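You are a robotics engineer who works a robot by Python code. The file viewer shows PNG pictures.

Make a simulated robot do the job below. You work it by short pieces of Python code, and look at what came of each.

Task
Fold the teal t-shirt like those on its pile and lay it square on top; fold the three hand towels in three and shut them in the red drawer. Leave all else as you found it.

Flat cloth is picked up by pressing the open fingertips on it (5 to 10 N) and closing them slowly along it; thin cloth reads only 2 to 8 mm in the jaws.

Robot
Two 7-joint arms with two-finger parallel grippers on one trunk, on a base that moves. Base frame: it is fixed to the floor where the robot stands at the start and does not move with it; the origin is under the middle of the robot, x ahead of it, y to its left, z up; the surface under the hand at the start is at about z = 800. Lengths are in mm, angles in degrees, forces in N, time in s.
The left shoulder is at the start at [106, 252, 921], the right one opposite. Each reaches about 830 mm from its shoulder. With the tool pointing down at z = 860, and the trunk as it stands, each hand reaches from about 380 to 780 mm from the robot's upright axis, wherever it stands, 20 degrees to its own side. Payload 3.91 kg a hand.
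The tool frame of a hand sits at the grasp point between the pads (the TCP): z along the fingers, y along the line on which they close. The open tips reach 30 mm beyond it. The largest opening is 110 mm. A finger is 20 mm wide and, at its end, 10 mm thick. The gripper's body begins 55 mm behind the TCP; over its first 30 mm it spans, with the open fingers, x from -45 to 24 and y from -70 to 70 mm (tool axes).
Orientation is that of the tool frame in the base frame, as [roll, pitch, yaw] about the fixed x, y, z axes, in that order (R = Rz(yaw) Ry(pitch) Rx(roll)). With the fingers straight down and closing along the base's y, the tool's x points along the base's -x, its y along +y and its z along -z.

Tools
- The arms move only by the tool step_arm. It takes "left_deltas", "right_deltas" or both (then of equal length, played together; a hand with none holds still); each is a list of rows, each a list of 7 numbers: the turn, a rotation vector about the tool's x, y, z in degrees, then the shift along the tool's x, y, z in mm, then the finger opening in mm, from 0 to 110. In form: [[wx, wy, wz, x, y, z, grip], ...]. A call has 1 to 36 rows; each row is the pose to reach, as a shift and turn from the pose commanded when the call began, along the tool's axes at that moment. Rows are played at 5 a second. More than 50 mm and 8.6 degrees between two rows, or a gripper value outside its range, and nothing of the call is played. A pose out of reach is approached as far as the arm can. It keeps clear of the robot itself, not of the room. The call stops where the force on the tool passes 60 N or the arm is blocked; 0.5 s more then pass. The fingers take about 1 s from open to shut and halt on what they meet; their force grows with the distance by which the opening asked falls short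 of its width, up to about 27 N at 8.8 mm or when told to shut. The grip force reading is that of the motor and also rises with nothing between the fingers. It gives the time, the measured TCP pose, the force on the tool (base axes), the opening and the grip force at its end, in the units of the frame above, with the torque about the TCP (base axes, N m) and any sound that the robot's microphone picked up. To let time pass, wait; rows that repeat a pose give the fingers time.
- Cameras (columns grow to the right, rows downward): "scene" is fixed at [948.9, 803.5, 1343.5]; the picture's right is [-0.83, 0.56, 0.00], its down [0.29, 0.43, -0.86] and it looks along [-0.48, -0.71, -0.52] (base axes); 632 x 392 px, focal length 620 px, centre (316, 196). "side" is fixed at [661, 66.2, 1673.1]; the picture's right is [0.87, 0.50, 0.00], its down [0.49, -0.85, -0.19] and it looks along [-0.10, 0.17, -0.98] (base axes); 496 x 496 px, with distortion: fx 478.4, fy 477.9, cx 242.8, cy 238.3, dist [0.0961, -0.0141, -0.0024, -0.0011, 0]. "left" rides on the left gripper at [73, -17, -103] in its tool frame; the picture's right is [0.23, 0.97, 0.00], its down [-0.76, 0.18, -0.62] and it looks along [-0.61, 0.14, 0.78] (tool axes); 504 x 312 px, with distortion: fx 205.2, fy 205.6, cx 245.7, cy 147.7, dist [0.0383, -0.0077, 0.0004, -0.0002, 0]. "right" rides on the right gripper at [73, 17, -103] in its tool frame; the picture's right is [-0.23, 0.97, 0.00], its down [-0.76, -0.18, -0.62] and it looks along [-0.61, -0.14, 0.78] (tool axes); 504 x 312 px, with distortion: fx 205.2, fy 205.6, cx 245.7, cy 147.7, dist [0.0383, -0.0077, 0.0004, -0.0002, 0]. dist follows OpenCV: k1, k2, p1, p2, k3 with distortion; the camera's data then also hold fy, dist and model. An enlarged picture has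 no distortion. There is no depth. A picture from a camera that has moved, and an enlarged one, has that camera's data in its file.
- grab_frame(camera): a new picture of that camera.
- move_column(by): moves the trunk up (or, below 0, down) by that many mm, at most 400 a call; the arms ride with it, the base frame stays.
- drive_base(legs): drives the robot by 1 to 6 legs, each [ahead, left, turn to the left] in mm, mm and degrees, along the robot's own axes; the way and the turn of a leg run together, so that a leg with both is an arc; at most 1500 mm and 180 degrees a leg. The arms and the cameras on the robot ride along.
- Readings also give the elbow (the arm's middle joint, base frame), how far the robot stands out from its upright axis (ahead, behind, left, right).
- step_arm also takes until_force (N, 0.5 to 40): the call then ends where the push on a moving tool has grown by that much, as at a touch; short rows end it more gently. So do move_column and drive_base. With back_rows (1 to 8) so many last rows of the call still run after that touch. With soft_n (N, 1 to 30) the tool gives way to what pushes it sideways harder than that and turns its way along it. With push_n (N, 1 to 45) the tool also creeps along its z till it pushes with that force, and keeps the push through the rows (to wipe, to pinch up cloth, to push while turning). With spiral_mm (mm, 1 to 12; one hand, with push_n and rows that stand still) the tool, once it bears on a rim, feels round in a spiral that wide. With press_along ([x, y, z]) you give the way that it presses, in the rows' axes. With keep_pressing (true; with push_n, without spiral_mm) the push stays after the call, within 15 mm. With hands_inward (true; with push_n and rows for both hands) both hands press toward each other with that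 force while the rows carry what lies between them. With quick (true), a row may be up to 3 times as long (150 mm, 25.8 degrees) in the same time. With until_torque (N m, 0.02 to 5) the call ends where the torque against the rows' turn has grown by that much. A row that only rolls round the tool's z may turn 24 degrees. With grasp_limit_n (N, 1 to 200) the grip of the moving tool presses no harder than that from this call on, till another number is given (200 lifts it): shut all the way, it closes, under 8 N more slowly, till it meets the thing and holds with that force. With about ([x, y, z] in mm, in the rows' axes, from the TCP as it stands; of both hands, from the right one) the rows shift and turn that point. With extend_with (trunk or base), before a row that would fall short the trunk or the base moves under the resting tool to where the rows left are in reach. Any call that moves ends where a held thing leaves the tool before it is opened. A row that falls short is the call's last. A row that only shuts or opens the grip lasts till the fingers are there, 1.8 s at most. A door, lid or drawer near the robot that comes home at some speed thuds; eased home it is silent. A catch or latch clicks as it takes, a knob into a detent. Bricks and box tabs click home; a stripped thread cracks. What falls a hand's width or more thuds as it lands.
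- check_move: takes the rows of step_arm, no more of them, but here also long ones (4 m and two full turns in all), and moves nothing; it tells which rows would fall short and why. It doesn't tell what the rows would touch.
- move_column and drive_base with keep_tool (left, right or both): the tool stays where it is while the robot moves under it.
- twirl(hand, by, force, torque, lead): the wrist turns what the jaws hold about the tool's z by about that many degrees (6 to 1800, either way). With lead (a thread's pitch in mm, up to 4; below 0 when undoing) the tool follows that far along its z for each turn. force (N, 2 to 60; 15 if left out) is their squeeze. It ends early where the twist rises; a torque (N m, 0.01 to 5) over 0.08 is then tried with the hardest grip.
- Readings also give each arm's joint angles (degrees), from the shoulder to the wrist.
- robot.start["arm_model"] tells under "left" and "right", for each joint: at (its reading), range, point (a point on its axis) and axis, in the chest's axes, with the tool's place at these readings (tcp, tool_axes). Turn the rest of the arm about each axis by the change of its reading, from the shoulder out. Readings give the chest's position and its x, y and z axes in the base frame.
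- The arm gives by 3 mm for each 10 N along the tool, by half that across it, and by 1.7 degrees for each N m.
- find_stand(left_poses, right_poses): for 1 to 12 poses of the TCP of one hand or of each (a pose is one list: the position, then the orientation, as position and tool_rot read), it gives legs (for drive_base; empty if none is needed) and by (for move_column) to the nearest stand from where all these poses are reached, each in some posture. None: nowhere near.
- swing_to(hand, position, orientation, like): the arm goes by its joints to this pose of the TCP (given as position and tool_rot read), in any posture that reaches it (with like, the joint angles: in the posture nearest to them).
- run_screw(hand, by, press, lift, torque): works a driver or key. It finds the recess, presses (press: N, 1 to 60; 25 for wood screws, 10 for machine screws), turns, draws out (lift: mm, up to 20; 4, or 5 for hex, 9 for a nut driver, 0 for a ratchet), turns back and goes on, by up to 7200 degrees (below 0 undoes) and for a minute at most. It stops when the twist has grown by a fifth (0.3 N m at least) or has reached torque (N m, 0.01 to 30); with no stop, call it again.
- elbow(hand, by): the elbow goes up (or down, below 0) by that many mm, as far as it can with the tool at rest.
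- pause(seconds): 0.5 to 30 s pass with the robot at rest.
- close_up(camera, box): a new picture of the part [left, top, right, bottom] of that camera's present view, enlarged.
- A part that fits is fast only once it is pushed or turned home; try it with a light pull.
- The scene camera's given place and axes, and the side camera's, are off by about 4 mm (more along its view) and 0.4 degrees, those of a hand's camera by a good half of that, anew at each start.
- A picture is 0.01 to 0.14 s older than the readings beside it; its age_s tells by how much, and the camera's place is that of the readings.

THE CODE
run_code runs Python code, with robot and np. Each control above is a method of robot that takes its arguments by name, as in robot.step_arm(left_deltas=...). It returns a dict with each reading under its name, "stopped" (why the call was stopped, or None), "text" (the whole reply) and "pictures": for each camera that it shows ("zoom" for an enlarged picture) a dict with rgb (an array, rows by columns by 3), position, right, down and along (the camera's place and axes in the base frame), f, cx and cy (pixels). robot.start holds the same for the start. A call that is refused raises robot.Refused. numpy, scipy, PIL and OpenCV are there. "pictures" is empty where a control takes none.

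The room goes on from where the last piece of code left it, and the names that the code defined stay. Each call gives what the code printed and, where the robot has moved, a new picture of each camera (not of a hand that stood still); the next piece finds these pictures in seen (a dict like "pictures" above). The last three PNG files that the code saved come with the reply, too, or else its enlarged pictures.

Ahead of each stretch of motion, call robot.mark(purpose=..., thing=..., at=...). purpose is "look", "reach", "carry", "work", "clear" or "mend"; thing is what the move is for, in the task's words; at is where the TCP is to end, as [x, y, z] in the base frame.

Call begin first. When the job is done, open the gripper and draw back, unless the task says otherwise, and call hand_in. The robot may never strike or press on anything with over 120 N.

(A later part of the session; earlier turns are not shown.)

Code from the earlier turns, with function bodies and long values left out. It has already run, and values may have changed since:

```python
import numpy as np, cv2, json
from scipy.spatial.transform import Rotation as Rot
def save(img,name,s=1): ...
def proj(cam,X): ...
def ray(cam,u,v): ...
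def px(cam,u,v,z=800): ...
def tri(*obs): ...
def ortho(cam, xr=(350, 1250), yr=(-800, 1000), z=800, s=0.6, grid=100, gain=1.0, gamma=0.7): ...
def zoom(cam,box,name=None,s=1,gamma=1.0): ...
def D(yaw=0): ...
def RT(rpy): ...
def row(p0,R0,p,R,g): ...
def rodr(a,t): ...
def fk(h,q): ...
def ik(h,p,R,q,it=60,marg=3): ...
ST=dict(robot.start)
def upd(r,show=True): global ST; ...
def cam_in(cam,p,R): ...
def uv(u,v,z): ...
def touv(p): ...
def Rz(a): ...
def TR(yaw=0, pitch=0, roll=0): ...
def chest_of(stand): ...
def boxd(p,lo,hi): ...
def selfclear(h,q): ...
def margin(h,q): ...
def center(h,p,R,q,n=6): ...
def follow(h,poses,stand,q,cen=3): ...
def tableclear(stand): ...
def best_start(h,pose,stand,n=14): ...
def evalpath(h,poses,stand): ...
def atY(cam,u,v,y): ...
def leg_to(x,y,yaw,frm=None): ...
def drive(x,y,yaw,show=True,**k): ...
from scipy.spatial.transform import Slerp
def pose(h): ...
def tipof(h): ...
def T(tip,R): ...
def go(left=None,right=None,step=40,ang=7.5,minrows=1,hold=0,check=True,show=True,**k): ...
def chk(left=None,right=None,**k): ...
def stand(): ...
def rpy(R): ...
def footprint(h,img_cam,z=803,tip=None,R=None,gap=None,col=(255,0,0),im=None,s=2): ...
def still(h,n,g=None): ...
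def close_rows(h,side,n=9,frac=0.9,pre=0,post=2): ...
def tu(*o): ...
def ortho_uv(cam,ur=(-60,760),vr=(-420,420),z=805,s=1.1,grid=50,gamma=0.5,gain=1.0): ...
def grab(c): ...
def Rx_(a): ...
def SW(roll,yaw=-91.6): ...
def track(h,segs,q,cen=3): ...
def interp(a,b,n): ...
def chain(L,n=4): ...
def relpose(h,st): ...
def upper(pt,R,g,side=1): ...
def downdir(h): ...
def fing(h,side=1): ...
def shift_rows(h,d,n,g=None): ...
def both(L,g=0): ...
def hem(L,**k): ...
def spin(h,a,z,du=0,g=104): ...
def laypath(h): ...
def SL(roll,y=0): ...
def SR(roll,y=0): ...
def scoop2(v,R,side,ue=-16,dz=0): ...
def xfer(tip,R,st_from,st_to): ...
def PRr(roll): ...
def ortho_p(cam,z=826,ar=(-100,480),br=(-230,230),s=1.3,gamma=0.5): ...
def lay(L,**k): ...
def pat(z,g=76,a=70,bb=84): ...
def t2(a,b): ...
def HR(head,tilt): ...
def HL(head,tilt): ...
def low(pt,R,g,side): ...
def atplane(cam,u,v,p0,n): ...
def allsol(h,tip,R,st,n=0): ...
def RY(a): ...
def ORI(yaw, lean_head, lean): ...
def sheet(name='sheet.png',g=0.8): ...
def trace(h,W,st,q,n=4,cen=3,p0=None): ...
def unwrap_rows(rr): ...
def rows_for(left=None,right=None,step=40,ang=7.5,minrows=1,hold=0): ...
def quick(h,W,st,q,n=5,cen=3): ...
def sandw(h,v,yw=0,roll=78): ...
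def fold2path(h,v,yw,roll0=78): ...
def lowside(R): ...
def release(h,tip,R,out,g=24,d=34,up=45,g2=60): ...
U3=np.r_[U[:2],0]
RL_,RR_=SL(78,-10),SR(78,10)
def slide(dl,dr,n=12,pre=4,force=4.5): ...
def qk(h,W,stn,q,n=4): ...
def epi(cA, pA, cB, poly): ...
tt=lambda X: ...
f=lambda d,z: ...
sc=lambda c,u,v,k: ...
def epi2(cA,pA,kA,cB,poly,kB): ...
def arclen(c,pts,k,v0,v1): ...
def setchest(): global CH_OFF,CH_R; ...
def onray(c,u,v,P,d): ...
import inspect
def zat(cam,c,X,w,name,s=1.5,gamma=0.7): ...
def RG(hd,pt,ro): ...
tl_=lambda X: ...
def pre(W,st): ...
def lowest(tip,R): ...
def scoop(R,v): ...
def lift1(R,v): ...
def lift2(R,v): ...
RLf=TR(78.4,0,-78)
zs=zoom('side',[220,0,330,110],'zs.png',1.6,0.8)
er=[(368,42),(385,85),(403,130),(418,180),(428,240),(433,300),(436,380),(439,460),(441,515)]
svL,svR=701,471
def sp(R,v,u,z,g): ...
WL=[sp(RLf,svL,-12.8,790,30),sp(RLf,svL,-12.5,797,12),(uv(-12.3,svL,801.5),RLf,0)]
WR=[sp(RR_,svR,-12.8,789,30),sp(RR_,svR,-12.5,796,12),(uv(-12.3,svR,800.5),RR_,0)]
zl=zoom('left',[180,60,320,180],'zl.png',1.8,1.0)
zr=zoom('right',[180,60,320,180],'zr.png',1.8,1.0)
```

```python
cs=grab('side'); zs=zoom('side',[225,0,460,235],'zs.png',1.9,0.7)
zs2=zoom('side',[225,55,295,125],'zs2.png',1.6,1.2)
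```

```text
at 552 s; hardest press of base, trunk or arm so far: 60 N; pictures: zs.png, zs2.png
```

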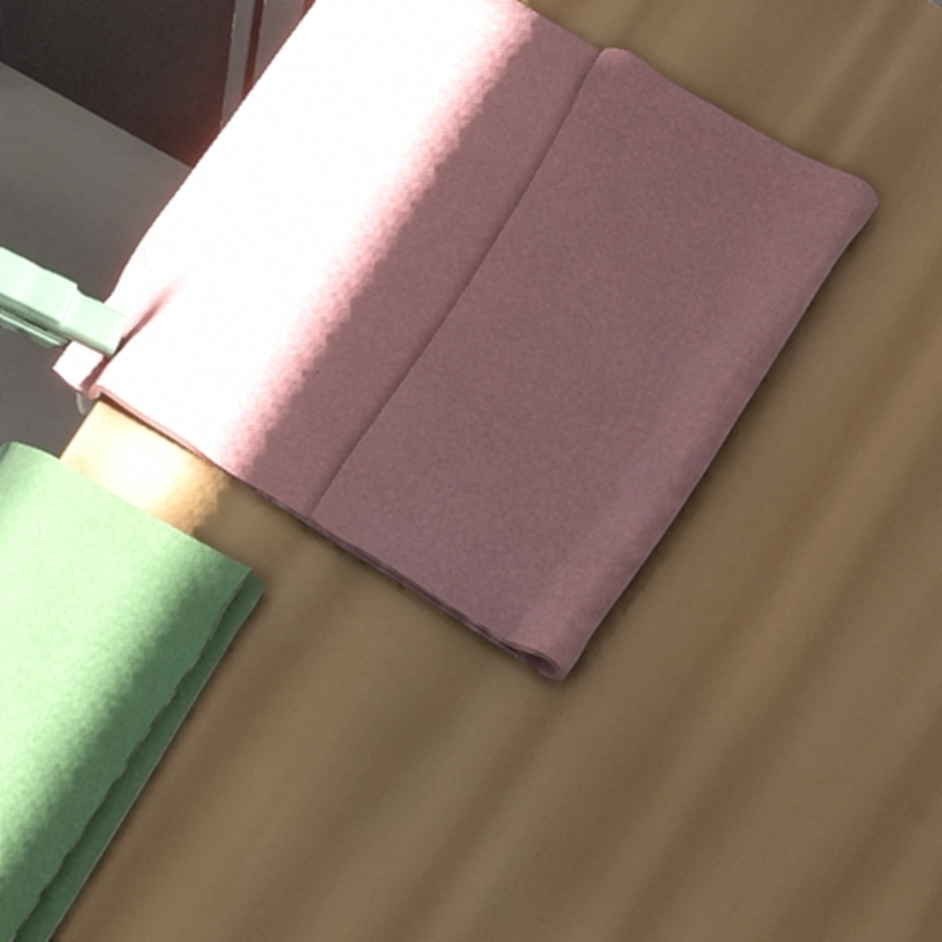

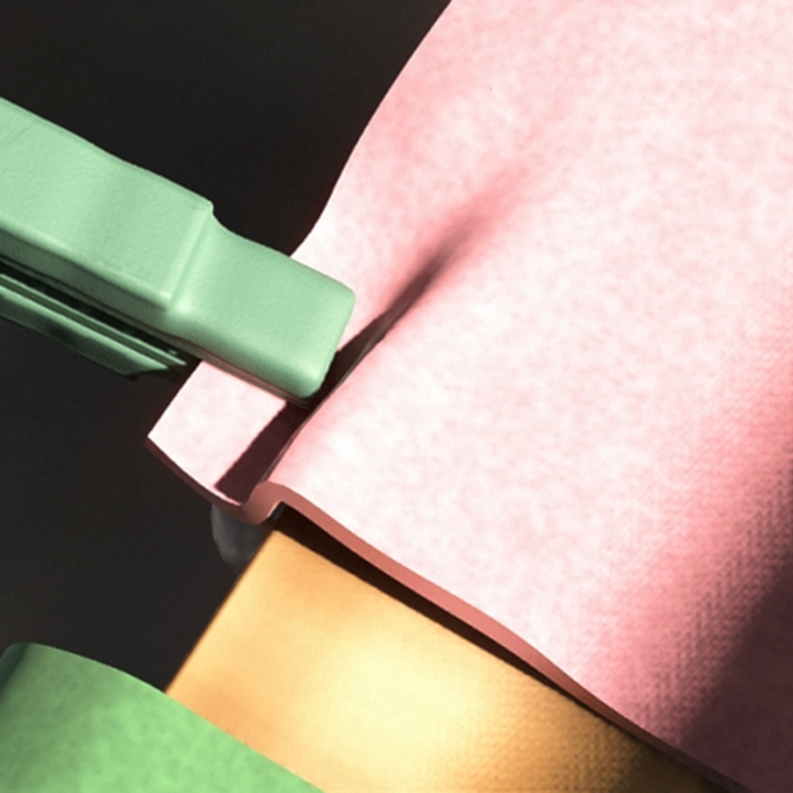

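```python
for n_,(a,b),z in [('crease R',(568,676),810),('crease L',(878,205),810),('crease mid',(720,455),810),('B R',(310,517),808),('B L',(597,53),812),('B mid',(452,305),808)]:
    print(n_,touv(px(zs,a/1.9,b/1.9,z)))
dR=-9
WL=[(uv(u,svL,z),RY(ro-78)*RLf,0) for (u,z),ro in zip([(-13,816),(-3,836),(29,873),(67,903),(108,919)],[73,63,42,20,3])]
WR=[(uv(u+dR*k,svR,z+2),RY(ro-78)*RR_,0) for (u,z),ro,k in zip([(-13,816),(-3,836),(29,873),(67,903),(108,919)],[73,63,42,20,3],[0.2,0.7,1,1,1])]
chk(left=WL,right=WR,step=14,ang=5)
```

```text
crease R [253.4 432.4]
crease L [265.9 723.2]
crease mid [261.8 566.9]
B R [111.5 438.5]
B L [109.5 722.8]
B mid [114.9 569. ]
16 every row is in reach
at 552 s; hardest press of base, trunk or arm so far: 60 N; pictures: scene, side
```

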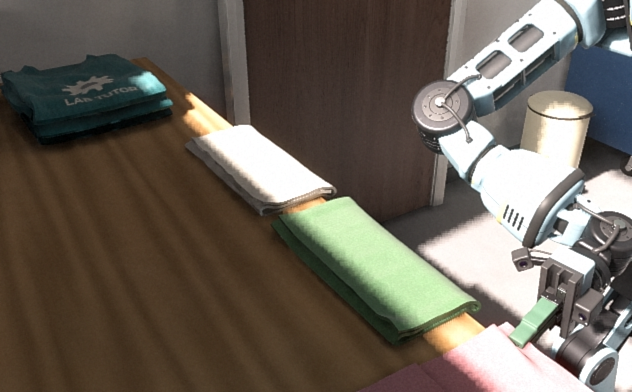

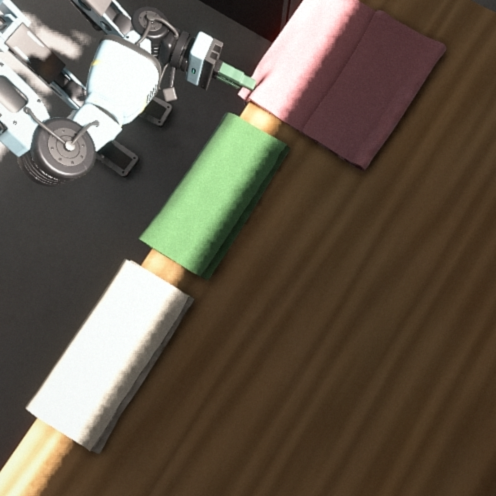

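```python
WL=[(uv(u,svL,z),RY(ro-78)*RLf,0) for (u,z),ro in zip([(-11,816),(-2,835),(29,871),(67,900),(108,914)],[73,63,42,20,3])]
WR=[(uv(u,svR,z),RY(ro-78)*RR_,0) for (u,z),ro in zip([(-15,818),(-9,838),(22,877),(62,908),(106,923)],[73,63,42,20,3])]
robot.mark(purpose='work',thing='pink hand towel',at=[float(x) for x in T(uv(229,svR,831),RY(-42-78)*RR_)])
go(left=WL,right=WR,step=14,ang=5)
assert ST['left_finger_gap']>1.5 and ST['right_finger_gap']>1.5
drive(196,492,-1.7,keep_tool='both')
print(touv(tipof('left')),tipof('left')[2],touv(tipof('right')),tipof('right')[2])
WL=[(uv(u,svL,z),RY(ro-78)*RLf,0) for (u,z),ro in zip([(140,900),(176,870),(207,844),(224,830)],[-12,-28,-39,-43])]
WR=[(uv(u,svR,z),RY(ro-78)*RR_,0) for (u,z),ro in zip([(142,908),(180,876),(212,847),(229,833)],[-12,-28,-39,-43])]
chk(left=WL,right=WR,step=14,ang=5)
```

```text
t 555.8 stopped: None
  left [571.3, 717.5, 943.0] [-176.5, -9.7, -94.3] F [0.4, 0.7, -0.6] gap 2.5 gf 27.4 q [91, 21, -28, 71, 50, -115, 112] elb [301.0, 835.0, 988.9]
  right [563.1, 479.6, 952.3] [-176.6, 9.6, -88.8] F [-0.2, 0.2, -0.4] gap 3.0 gf 27.0 q [112, 1, -69, 52, 76, -93, -44] elb [322.9, 248.0, 1085.1]
  base [-70.5, 489.8, -1.7] chest [-19.1, 488.0, 1123.8] bow 28.7 travel [-378.0, 137.0]
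t 561.8 stopped: None
  left [571.7, 718.5, 943.0] [-176.9, -9.6, -93.9] F [0.7, 0.7, -0.6] gap 2.5 gf 27.0 q [69, 49, -27, 137, 83, -115, 157] elb [448.1, 978.0, 957.2]
  right [564.3, 479.0, 951.8] [-177.0, 9.6, -88.8] F [0.1, 0.1, -0.5] gap 3.0 gf 26.7 q [102, 16, -69, 122, 79, -103, 7] elb [571.1, 159.1, 1027.9]
  base [197.5, 486.7, -1.8] chest [248.4, 489.3, 1122.8] bow 28.8 travel [-378.0, 137.0]
[108.5 701.2] 913.5 [107.7 471.7] 922.3
13 every row is in reach
at 562 s; hardest press of base, trunk or arm so far: 60 N; pictures: scene, right, left, side
```

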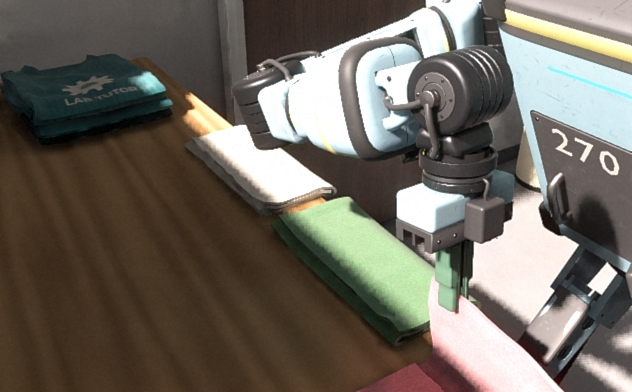

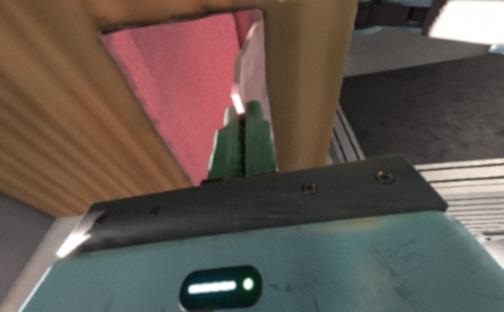

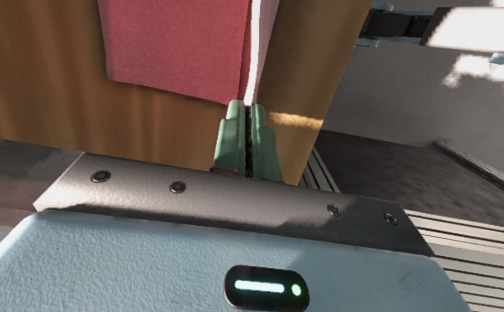

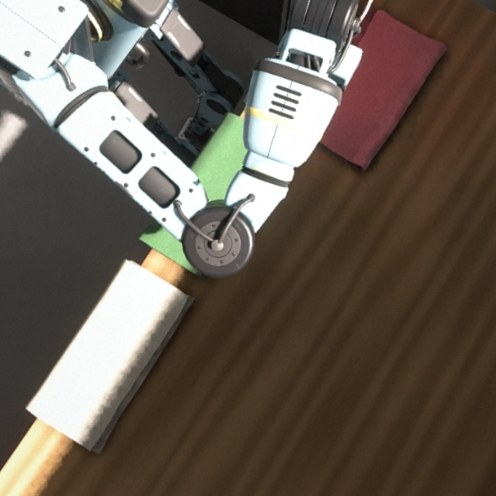

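```python
go(left=WL,right=WR,step=13,ang=5)
print(touv(tipof('left')),tipof('left')[2],touv(tipof('right')),tipof('right')[2])
zl=zoom('left',[120,0,400,180],'zl.png',1.8,0.7)
zr=zoom('right',[120,0,400,180],'zr.png',1.8,0.7)
zs=zoom('side',[270,0,470,200],'zs.png',1.8,0.6)
```

```text
t 565.3 stopped: None
  left [708.1, 714.1, 852.1] [136.8, -8.7, -86.6] F [0.2, 0.4, -0.7] gap 2.5 gf 26.9 q [102, 32, -81, 63, 110, -114, 128] elb [564.0, 882.2, 1029.9]
  right [706.5, 473.9, 854.7] [136.9, 8.4, -96.7] F [-0.1, 0.5, 0.0] gap 3.0 gf 27.4 q [102, -2, -76, 40, 105, -111, -42] elb [577.2, 268.8, 1023.3]
  base [197.4, 486.7, -1.8] chest [247.2, 489.4, 1123.0] bow 28.8 travel [-378.0, 137.0]
[223.3 700.6] 830.5 [228.5 470.6] 833.0
at 565 s; hardest press of base, trunk or arm so far: 60 N; pictures: scene, right, left, side, zl.png, zr.png, zs.png
```

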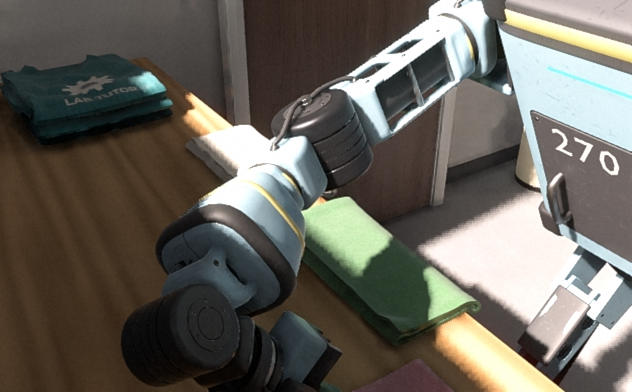

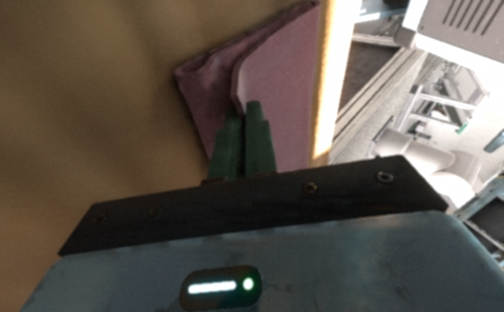

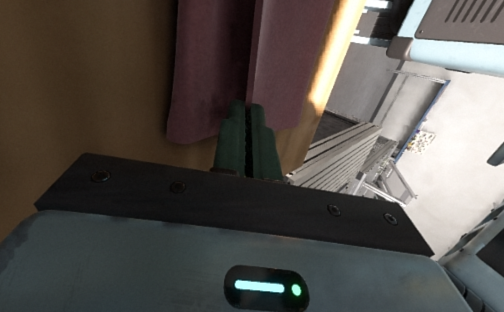

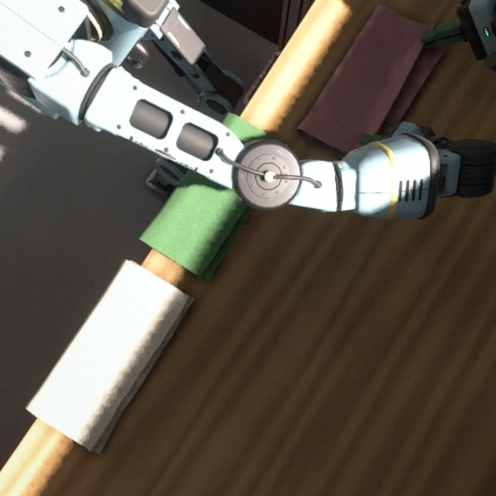

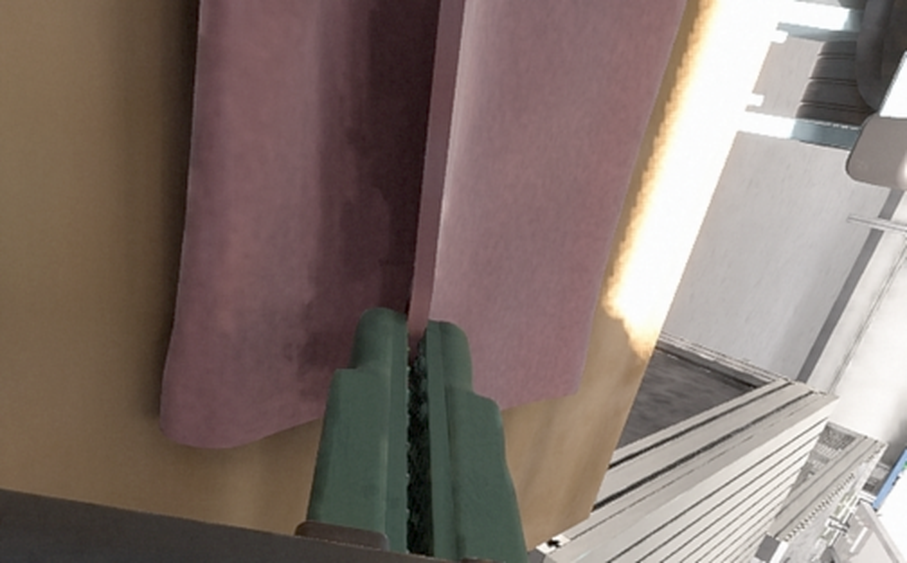

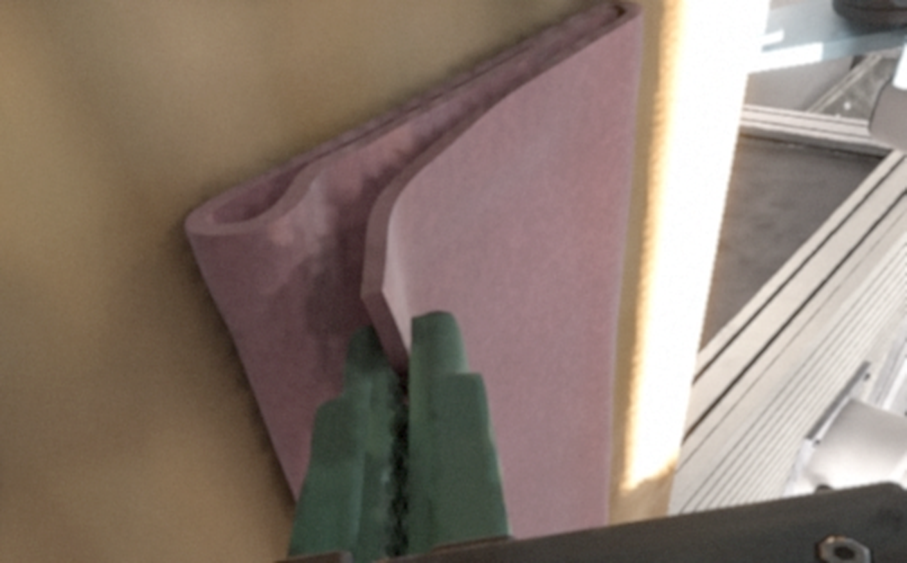

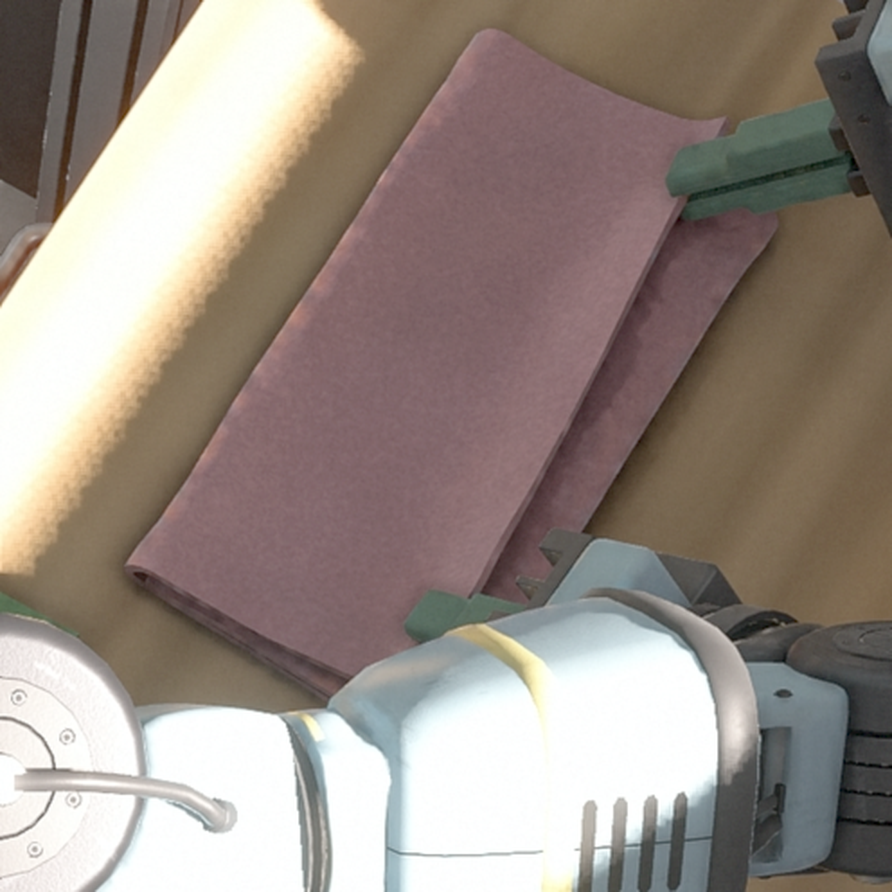

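```python
for n_,(a,b),z in [('near R',(126,570),812),('near L',(480,32),812),('near mid',(300,298),812),('far L',(778,228),810),('far mid',(640,442),810),('A L',(724,119),842),('A mid',(590,398),832)]:
    print(n_,touv(px(zs,a/1.8,b/1.8,z)))
RelL=release('left',tipof('left'),pose('left')[1],U3,g=24,d=22,up=30,g2=44)[1:]
RelR=release('right',tipof('right'),pose('right')[1],U3,g=24,d=22,up=30,g2=44)[1:]
for W in (RelL,RelR): print([(touv(t).tolist(),round(t[2]),lowest(t,R)) for t,R,g in W])
chk(left=RelL,right=RelR,step=12)
```

```text
near R [104.1 435. ]
near L [109.1 737.5]
near mid [104.8 582.9]
far L [265.8 722.7]
far mid [261.7 601.6]
A L [221.1 731.7]
A mid [233.3 594.4]
[([215.6, 701.0], 838, 828), ([237.6, 701.0], 840, 830), ([247.6, 701.0], 868, 858)]
[([220.7, 470.2], 840, 831), ([242.7, 470.2], 842, 833), ([252.7, 470.2], 870, 861)]
6 every row is in reach
at 565 s; hardest press of base, trunk or arm so far: 60 N; pictures: scene, side
```

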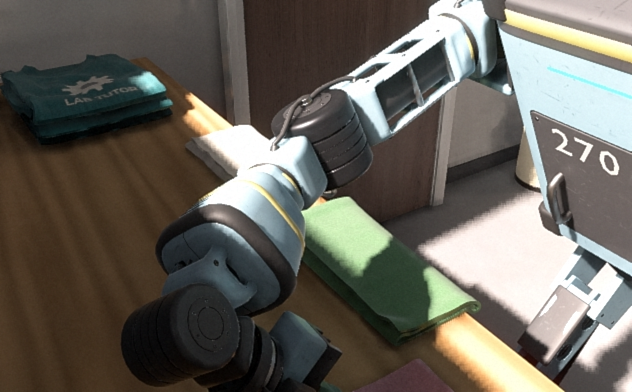

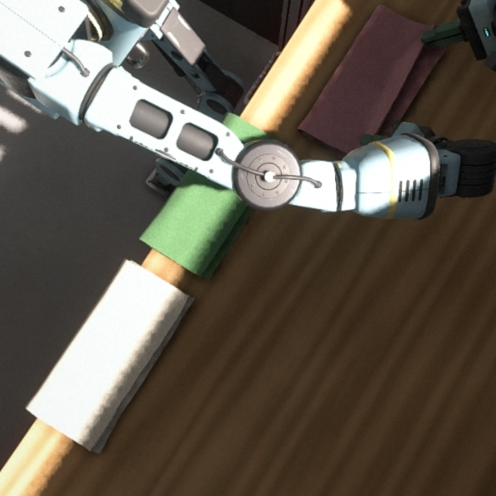

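```python
ql=ST['left_joint angles']; qr=ST['right_joint angles']
PL=TR(88.4,0,0); PR=SR(0)
pvL,pvR=680,490
for RLp in (PL,TR(88.4,-12,0),TR(60,-12,0)):
    WL=RelL[:2]+[(uv(244,698,866),Slerp([0,1],Rot.concatenate([pose('left')[1],RLp]))(0.3),44),(uv(212,pvL,858),RLp,56),(uv(205,pvL,820),RLp,56),(uv(130,pvL,818),RLp,56),(uv(58,pvL,818),RLp,56)]
    trace('left',WL,stand(),ql,n=2); chk(left=WL)
WR=RelR[:2]+[(uv(248,473,868),Slerp([0,1],Rot.concatenate([pose('right')[1],PR]))(0.3),44),(uv(212,pvR,858),PR,56),(uv(205,pvR,820),PR,56),(uv(130,pvR,818),PR,56),(uv(58,pvR,818),PR,56)]
trace('right',WR,stand(),qr,n=2); chk(right=WR)
```

```text
0 [110, 33, -98, 64, 121, -107, 124] clr 190 elb [ 572.  881. 1067.]
   2 [118, 33, -113, 67, 130, -101, 122] clr 184 elb [ 574.  883. 1101.]
   4 [119, 28, -116, 59, 133, -102, 117] clr 180 elb [ 585.  859. 1105.]
   6 [125, 35, -112, 74, 124, -94, 126] clr 182 elb [ 569.  894. 1135.]
   8 [130, 47, -111, 113, 93, -76, 155] clr 174 elb [ 528.  950. 1153.]
   10 [121, 48, -106, 113, 86, -76, 156] clr 180 elb [ 528.  954. 1115.]
   12 [106, 55, -90, 129, 77, -86, 165] clr 152 elb [ 495.  983. 1065.]
   14 [77, 55, -63, 141, 70, -102, 169] clr 117 elb [453. 986. 982.]
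  err 9 marg 3 clear 117
12 every row is in reach
   0 [110, 33, -98, 64, 121, -107, 124] clr 190 elb [ 572.  881. 1067.]
   2 [118, 33, -113, 67, 130, -101, 122] clr 184 elb [ 574.  883. 1101.]
   4 [119, 28, -116, 59, 133, -102, 117] clr 180 elb [ 585.  859. 1105.]
   6 [124, 37, -110, 74, 125, -93, 124] clr 185 elb [ 564.  902. 1130.]
   8 [126, 54, -106, 113, 97, -69, 147] clr 183 elb [ 501.  981. 1134.]
   10 [117, 55, -102, 113, 90, -68, 148] clr 188 elb [ 499.  983. 1103.]
   12 [112, 62, -98, 129, 83, -70, 157] clr 157 elb [ 463. 1011. 1087.]
   14 [105, 68, -94, 141, 77, -72, 164] clr 117 elb [ 432. 1028. 1075.]
  err 10 marg 3 clear 117
12 every row is in reach
   0 [110, 33, -98, 64, 121, -107, 124] clr 190 elb [ 572.  881. 1067.]
   2 [118, 33, -113, 67, 130, -101, 122] clr 184 elb [ 574.  883. 1101.]
   4 [119, 28, -116, 59, 133, -102, 117] clr 180 elb [ 585.  859. 1105.]
   6 [124, 34, -111, 72, 125, -96, 115] clr 182 elb [ 570.  891. 1130.]
   8 [124, 51, -104, 108, 101, -74, 116] clr 187 elb [ 513.  969. 1129.]
   10 [117, 52, -101, 108, 96, -73, 116] clr 192 elb [ 511.  971. 1100.]
   12 [113, 59, -99, 125, 89, -73, 126] clr 165 elb [ 477. 1001. 1090.]
   14 [108, 66, -97, 139, 83, -74, 135] clr 123 elb [ 445. 1022. 1080.]
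  err 0 marg 5 clear 123
13 every row is in reach
   0 [106, -2, -88, 39, 116, -106, -44] clr 171 elb [ 582.  266. 1041.]
   2 [111, 0, -99, 45, 128, -101, -43] clr 168 elb [ 587.  253. 1063.]
   4 [112, -7, -106, 29, 133, -105, -51] clr 156 elb [ 583.  292. 1066.]
   6 [118, 1, -102, 52, 124, -94, -40] clr 154 elb [ 592.  243. 1105.]
   8 [127, 7, -106, 91, 98, -75, -9] clr 143 elb [ 589.  211. 1152.]
   10 [120, 7, -104, 91, 91, -76, -7] clr 162 elb [ 591.  209. 1113.]
   12 [118, 9, -103, 106, 86, -78, 8] clr 154 elb [ 590.  200. 1104.]
   14 [117, 7, -102, 118, 82, -80, 21] clr 106 elb [ 591.  209. 1095.]
  err 0 marg 9 clear 106
12 every row is in reach
at 565 s; hardest press of base, trunk or arm so far: 60 N; pictures: scene, side
```

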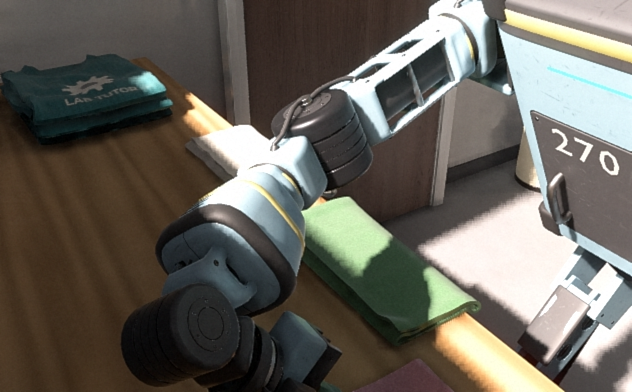

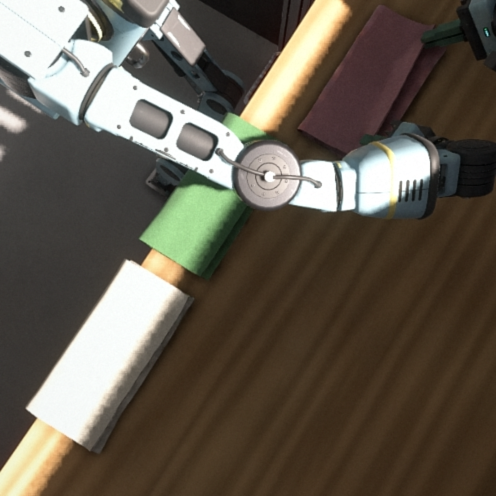

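```python
PL=TR(72,0,0); PR=SR(0)
sl_=lambda h,R,k: Slerp([0,1],Rot.concatenate([pose(h)[1],R]))(k)
WL=RelL[:2]+[(uv(250,698,864),sl_('left',PL,0.3),44),(uv(256,pvL,866),PL,56)]
WR=RelR[:2]+[(uv(254,473,866),sl_('right',PR,0.3),44),(uv(256,pvR,866),PR,56)]
robot.mark(purpose='clear',thing='pink hand towel',at=[float(x) for x in T(*WR[-1][:2])])
go(left=WL[:1],right=WR[:1],minrows=3,hold=1,show=False)
go(left=WL[1:],right=WR[1:],step=12,ang=6.5)
robot.mark(purpose='reach',thing='pink hand towel',at=[float(x) for x in T(uv(200,pvR,820),PR)])
b=stand(); drive(b[0]-58,b[1]+2,b[2])
print(touv(tipof('left')),touv(tipof('right')))
zs=zoom('side',[270,0,470,200],'zs.png',1.8,0.6)
zl=zoom('left',[60,0,440,200],'zl.png',1.8,0.7)
zr=zoom('right',[60,0,440,200],'zr.png',1.8,0.7)
```

```text
t 569.2 stopped: None
  left [719.5, 688.5, 896.7] [-179.9, -0.1, -107.9] F [0.3, 0.5, -0.7] gap 55.7 gf 0.0 q [120, 43, -96, 102, 90, -84, 132] elb [541.0, 939.0, 1115.1]
  right [713.4, 498.3, 897.1] [-179.9, -0.1, -91.6] F [-0.1, 0.1, -0.3] gap 57.3 gf 0.1 q [111, 7, -84, 81, 81, -94, -17] elb [588.0, 217.0, 1071.2]
  base [197.4, 486.7, -1.8] chest [247.4, 489.3, 1123.7] bow 28.7 travel [-378.0, 137.0]
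t 570.5 stopped: None
  left [661.1, 690.1, 897.1] [-179.9, -0.1, -107.9] F [0.9, 1.0, -0.6] gap 55.7 gf 0.1 q [120, 43, -96, 102, 90, -85, 132] elb [483.9, 941.1, 1114.9]
  right [655.5, 499.8, 897.3] [-179.9, -0.1, -91.6] F [0.1, 0.1, -0.7] gap 57.3 gf 0.0 q [111, 7, -84, 81, 81, -94, -17] elb [529.9, 219.2, 1071.0]
  base [138.2, 489.9, -1.7] chest [188.9, 491.1, 1123.6] bow 28.7 travel [-378.0, 136.0]
[197.2 680.3] [197.  489.9]
at 570 s; hardest press of base, trunk or arm so far: 60 N; pictures: scene, right, left, side, zs.png, zl.png, zr.png
```

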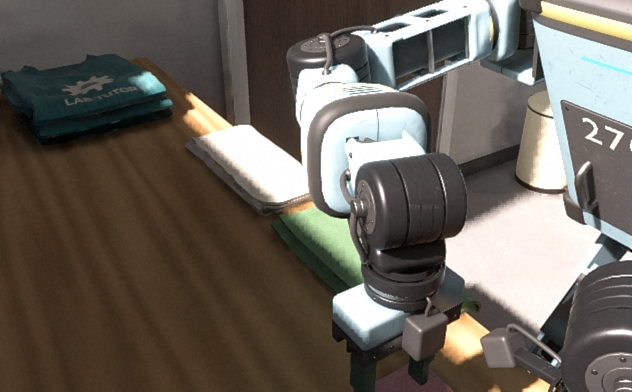

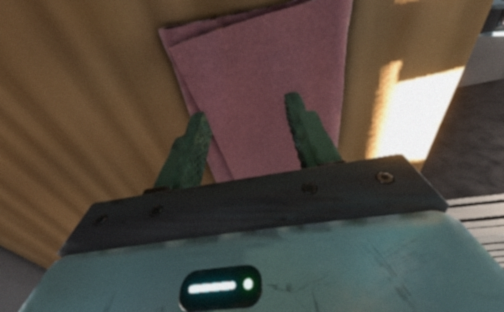

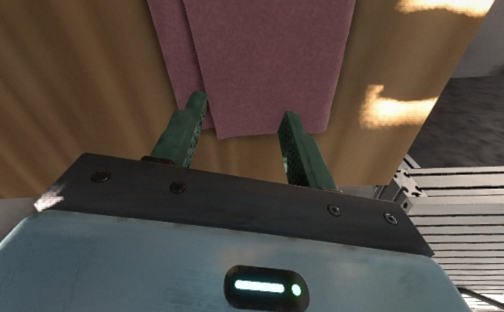

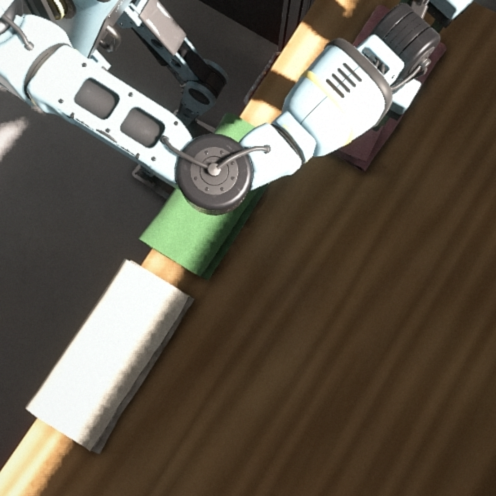

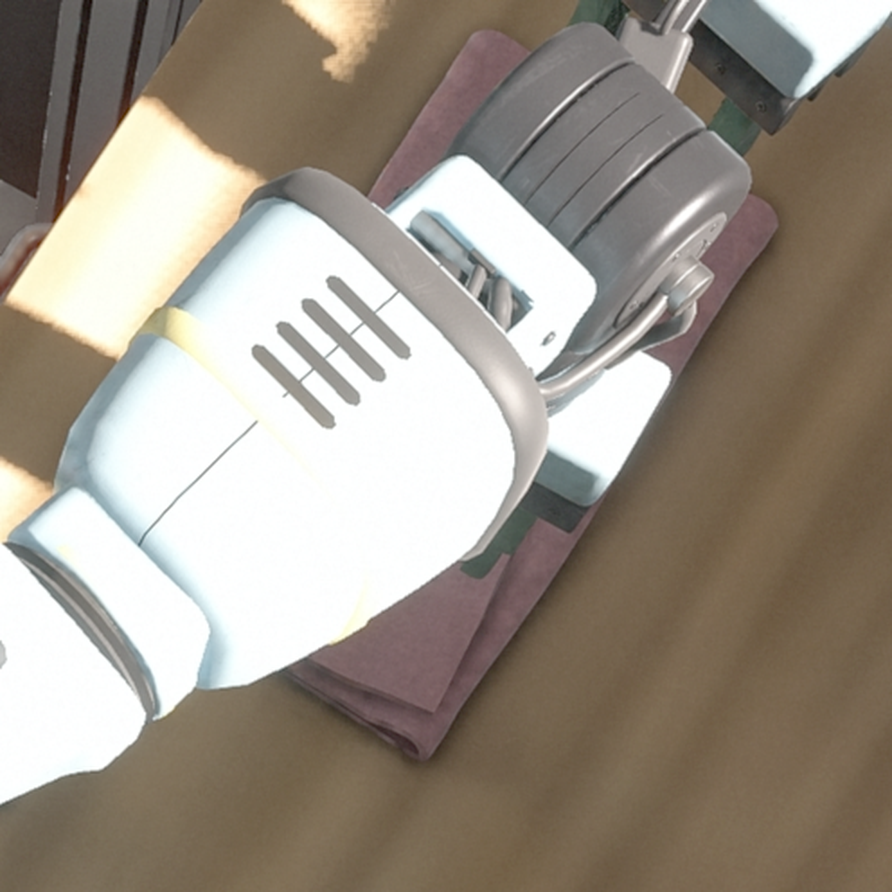

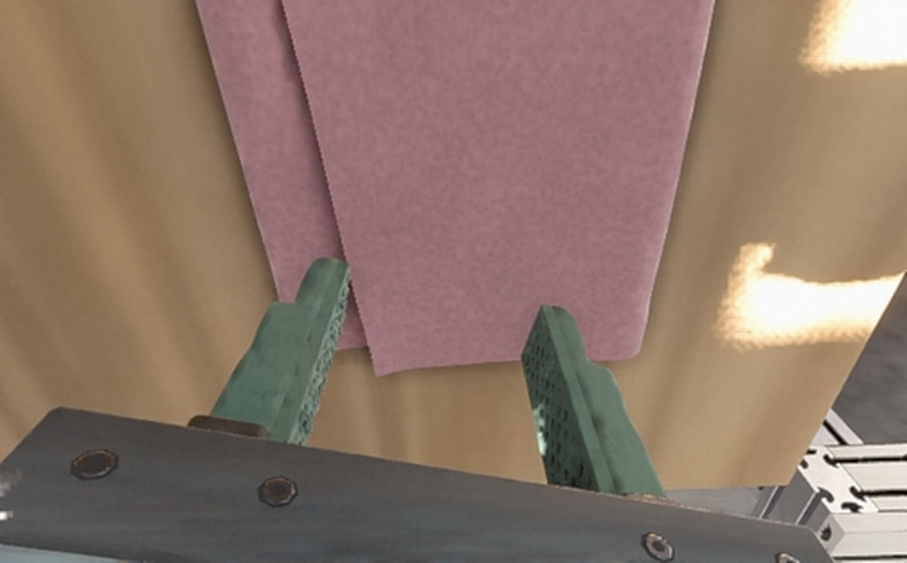

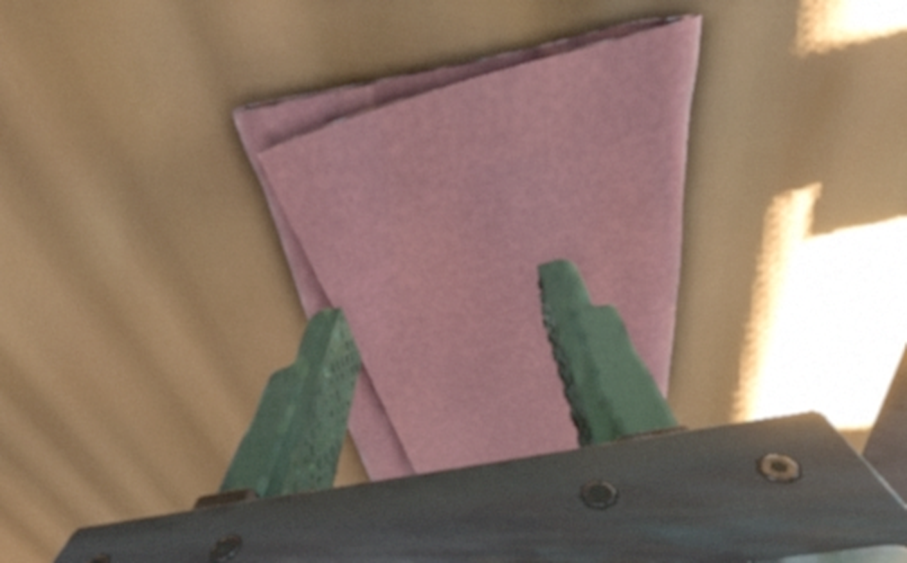

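```python
robot.mark(purpose='work',thing='pink hand towel',at=[float(x) for x in T(uv(45,pvR,814),PR)])
go(left=[(uv(192,pvL,818),PL,56)],right=[(uv(192,pvR,821),PR,56)],step=14,show=False)
print(ST['left_wrist_force'],ST['right_wrist_force'])
slide(-149*U3,-147*U3)
print(touv(tipof('left')),tipof('left')[2],touv(tipof('right')),tipof('right')[2])
zl=zoom('left',[60,0,440,200],'zl.png',1.8,0.9)
zr=zoom('right',[60,0,440,200],'zr.png',1.8,0.9)
```

```text
[0.6, 0.8, -0.8] [-0.2, 0.0, -0.1]
t 575.3 stopped: None
  left [508.0, 693.4, 838.3] [-179.6, 0.0, -108.0] F [2.5, 0.5, 4.2] gap 55.4 gf 0.1 q [110, 55, -98, 134, 75, -82, 154] elb [435.9, 990.0, 1076.1]
  right [505.3, 503.9, 842.6] [-179.8, 0.1, -91.6] F [1.7, 0.2, 4.6] gap 56.1 gf 0.0 q [101, 11, -88, 111, 73, -95, 9] elb [515.1, 195.8, 1014.9]
  base [138.0, 489.9, -1.7] chest [189.4, 490.9, 1123.7] bow 28.7 travel [-378.0, 136.0]
[ 44.3 679.3] 808.3 [ 46.7 489.9] 812.6
at 575 s; hardest press of base, trunk or arm so far: 60 N; pictures: scene, right, left, side, zl.png, zr.png
```

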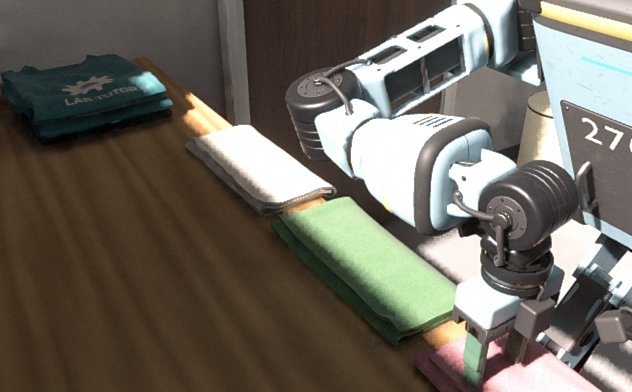

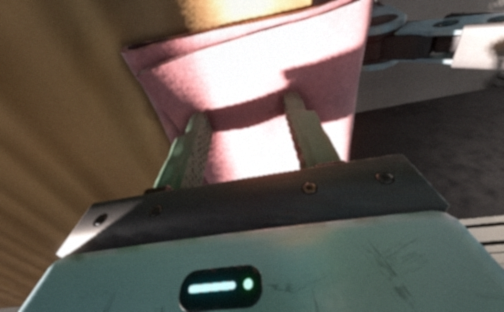

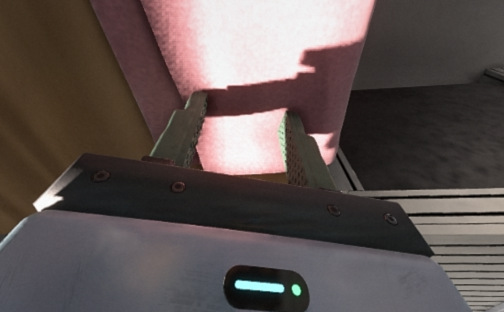

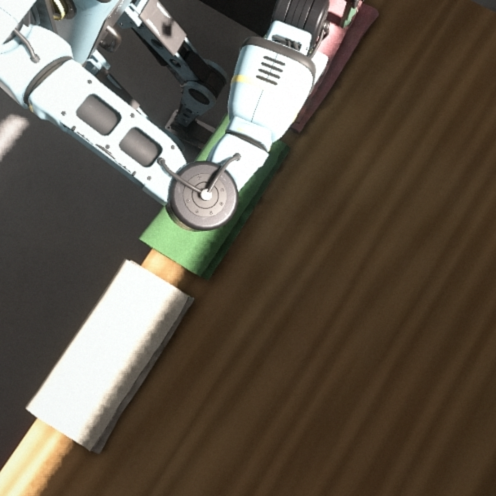

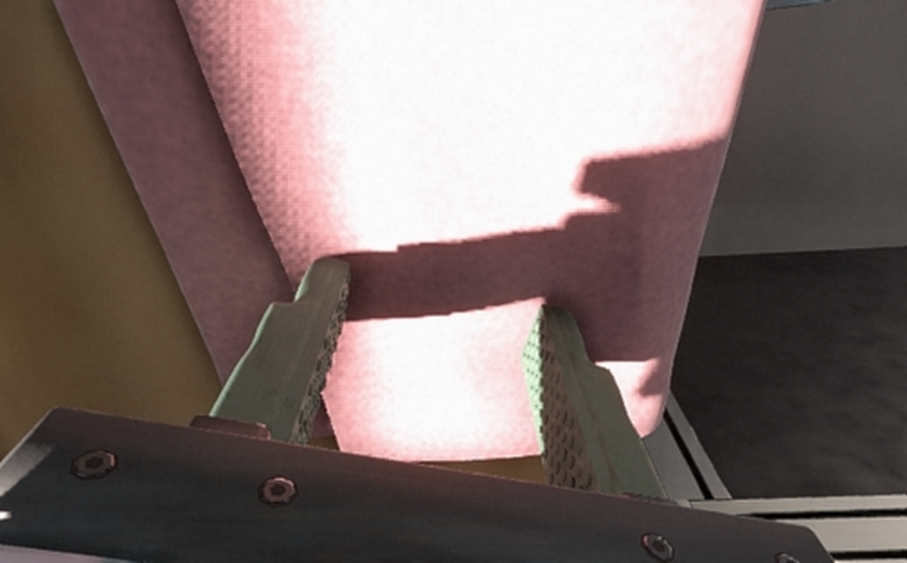

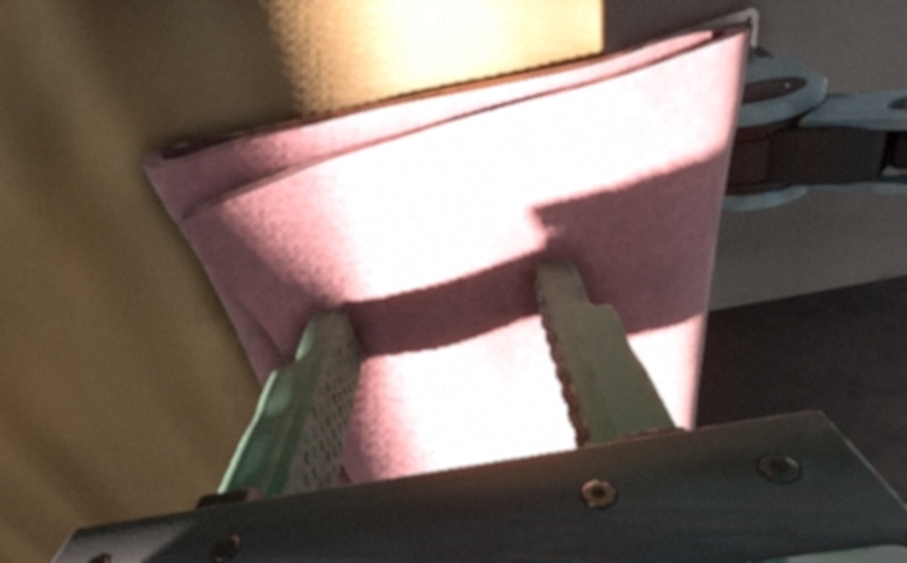

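```python
WL=[(uv(46,pvL,835),PL,56),(uv(62,pvL-6,878),TR(70,0,-10),50)]
WR=[(uv(48,pvR,838),PR,56),(uv(62,pvR-10,890),SR(14,2),56)]
robot.mark(purpose='clear',thing='pink hand towel',at=[float(x) for x in T(*WR[-1][:2])])
go(left=WL,right=WR,step=16,show=False)
robot.mark(purpose='reach',thing='red drawer',at=[405,562,708])
drive(-245,492,-1.7)
print(tipof('left'),tipof('right'))
```

```text
t 579.7 stopped: None
  left [141.5, 692.7, 906.0] [-170.4, -0.2, -109.9] F [0.3, 0.6, -1.3] gap 49.7 gf 0.2 q [116, 58, -91, 139, 77, -84, 154] elb [45.1, 1005.0, 1103.1]
  right [133.1, 496.4, 917.6] [-166.1, 0.0, -89.4] F [-0.1, 0.2, -0.2] gap 56.1 gf 0.1 q [113, 12, -88, 121, 72, -98, 15] elb [149.9, 194.2, 1083.9]
  base [-240.4, 497.0, -1.8] chest [-189.6, 493.6, 1124.3] bow 28.6 travel [-379.0, 135.0]
[146.2 690.9 876.4] [140.3 496.5 888.5]
at 580 s; hardest press of base, trunk or arm so far: 60 N; pictures: scene, right, left, side
```

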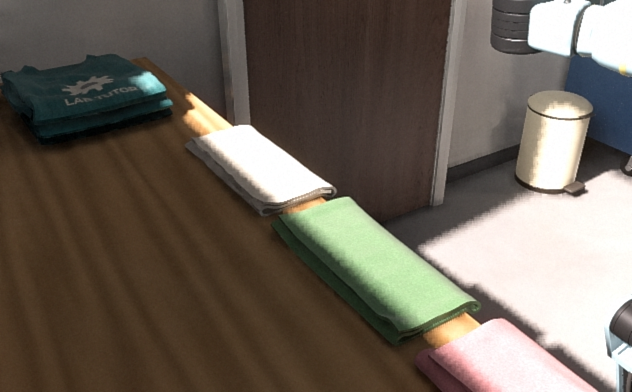

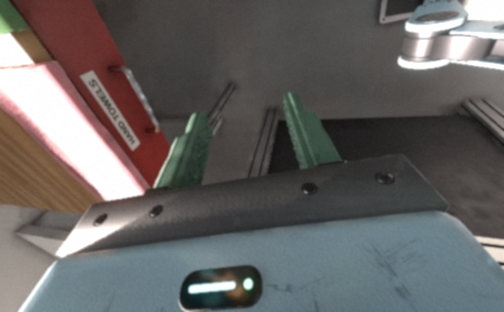

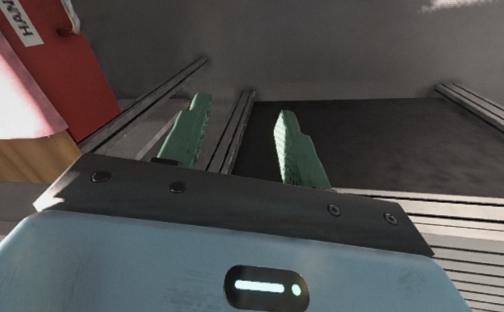

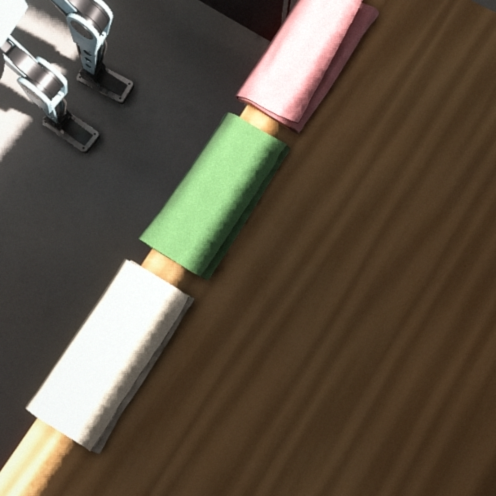

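```python
zr=zoom('right',[60,30,200,170],'zr.png',1.8,0.7)
zl=zoom('left',[0,0,140,90],'zl.png',1.8,0.7)
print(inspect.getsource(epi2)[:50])
for X in [(420,495,704),(423,629,697),(450,495,704),(454,629,697)]:
    print(X,np.round(proj(zr,X)*1.8),np.round(proj(zl,X)*1.8))
```

```text
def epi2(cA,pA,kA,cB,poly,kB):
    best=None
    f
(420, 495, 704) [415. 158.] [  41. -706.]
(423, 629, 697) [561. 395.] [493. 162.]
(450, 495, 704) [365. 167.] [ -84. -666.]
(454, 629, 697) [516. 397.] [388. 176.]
at 580 s; hardest press of base, trunk or arm so far: 60 N; pictures: zr.png, zl.png
```

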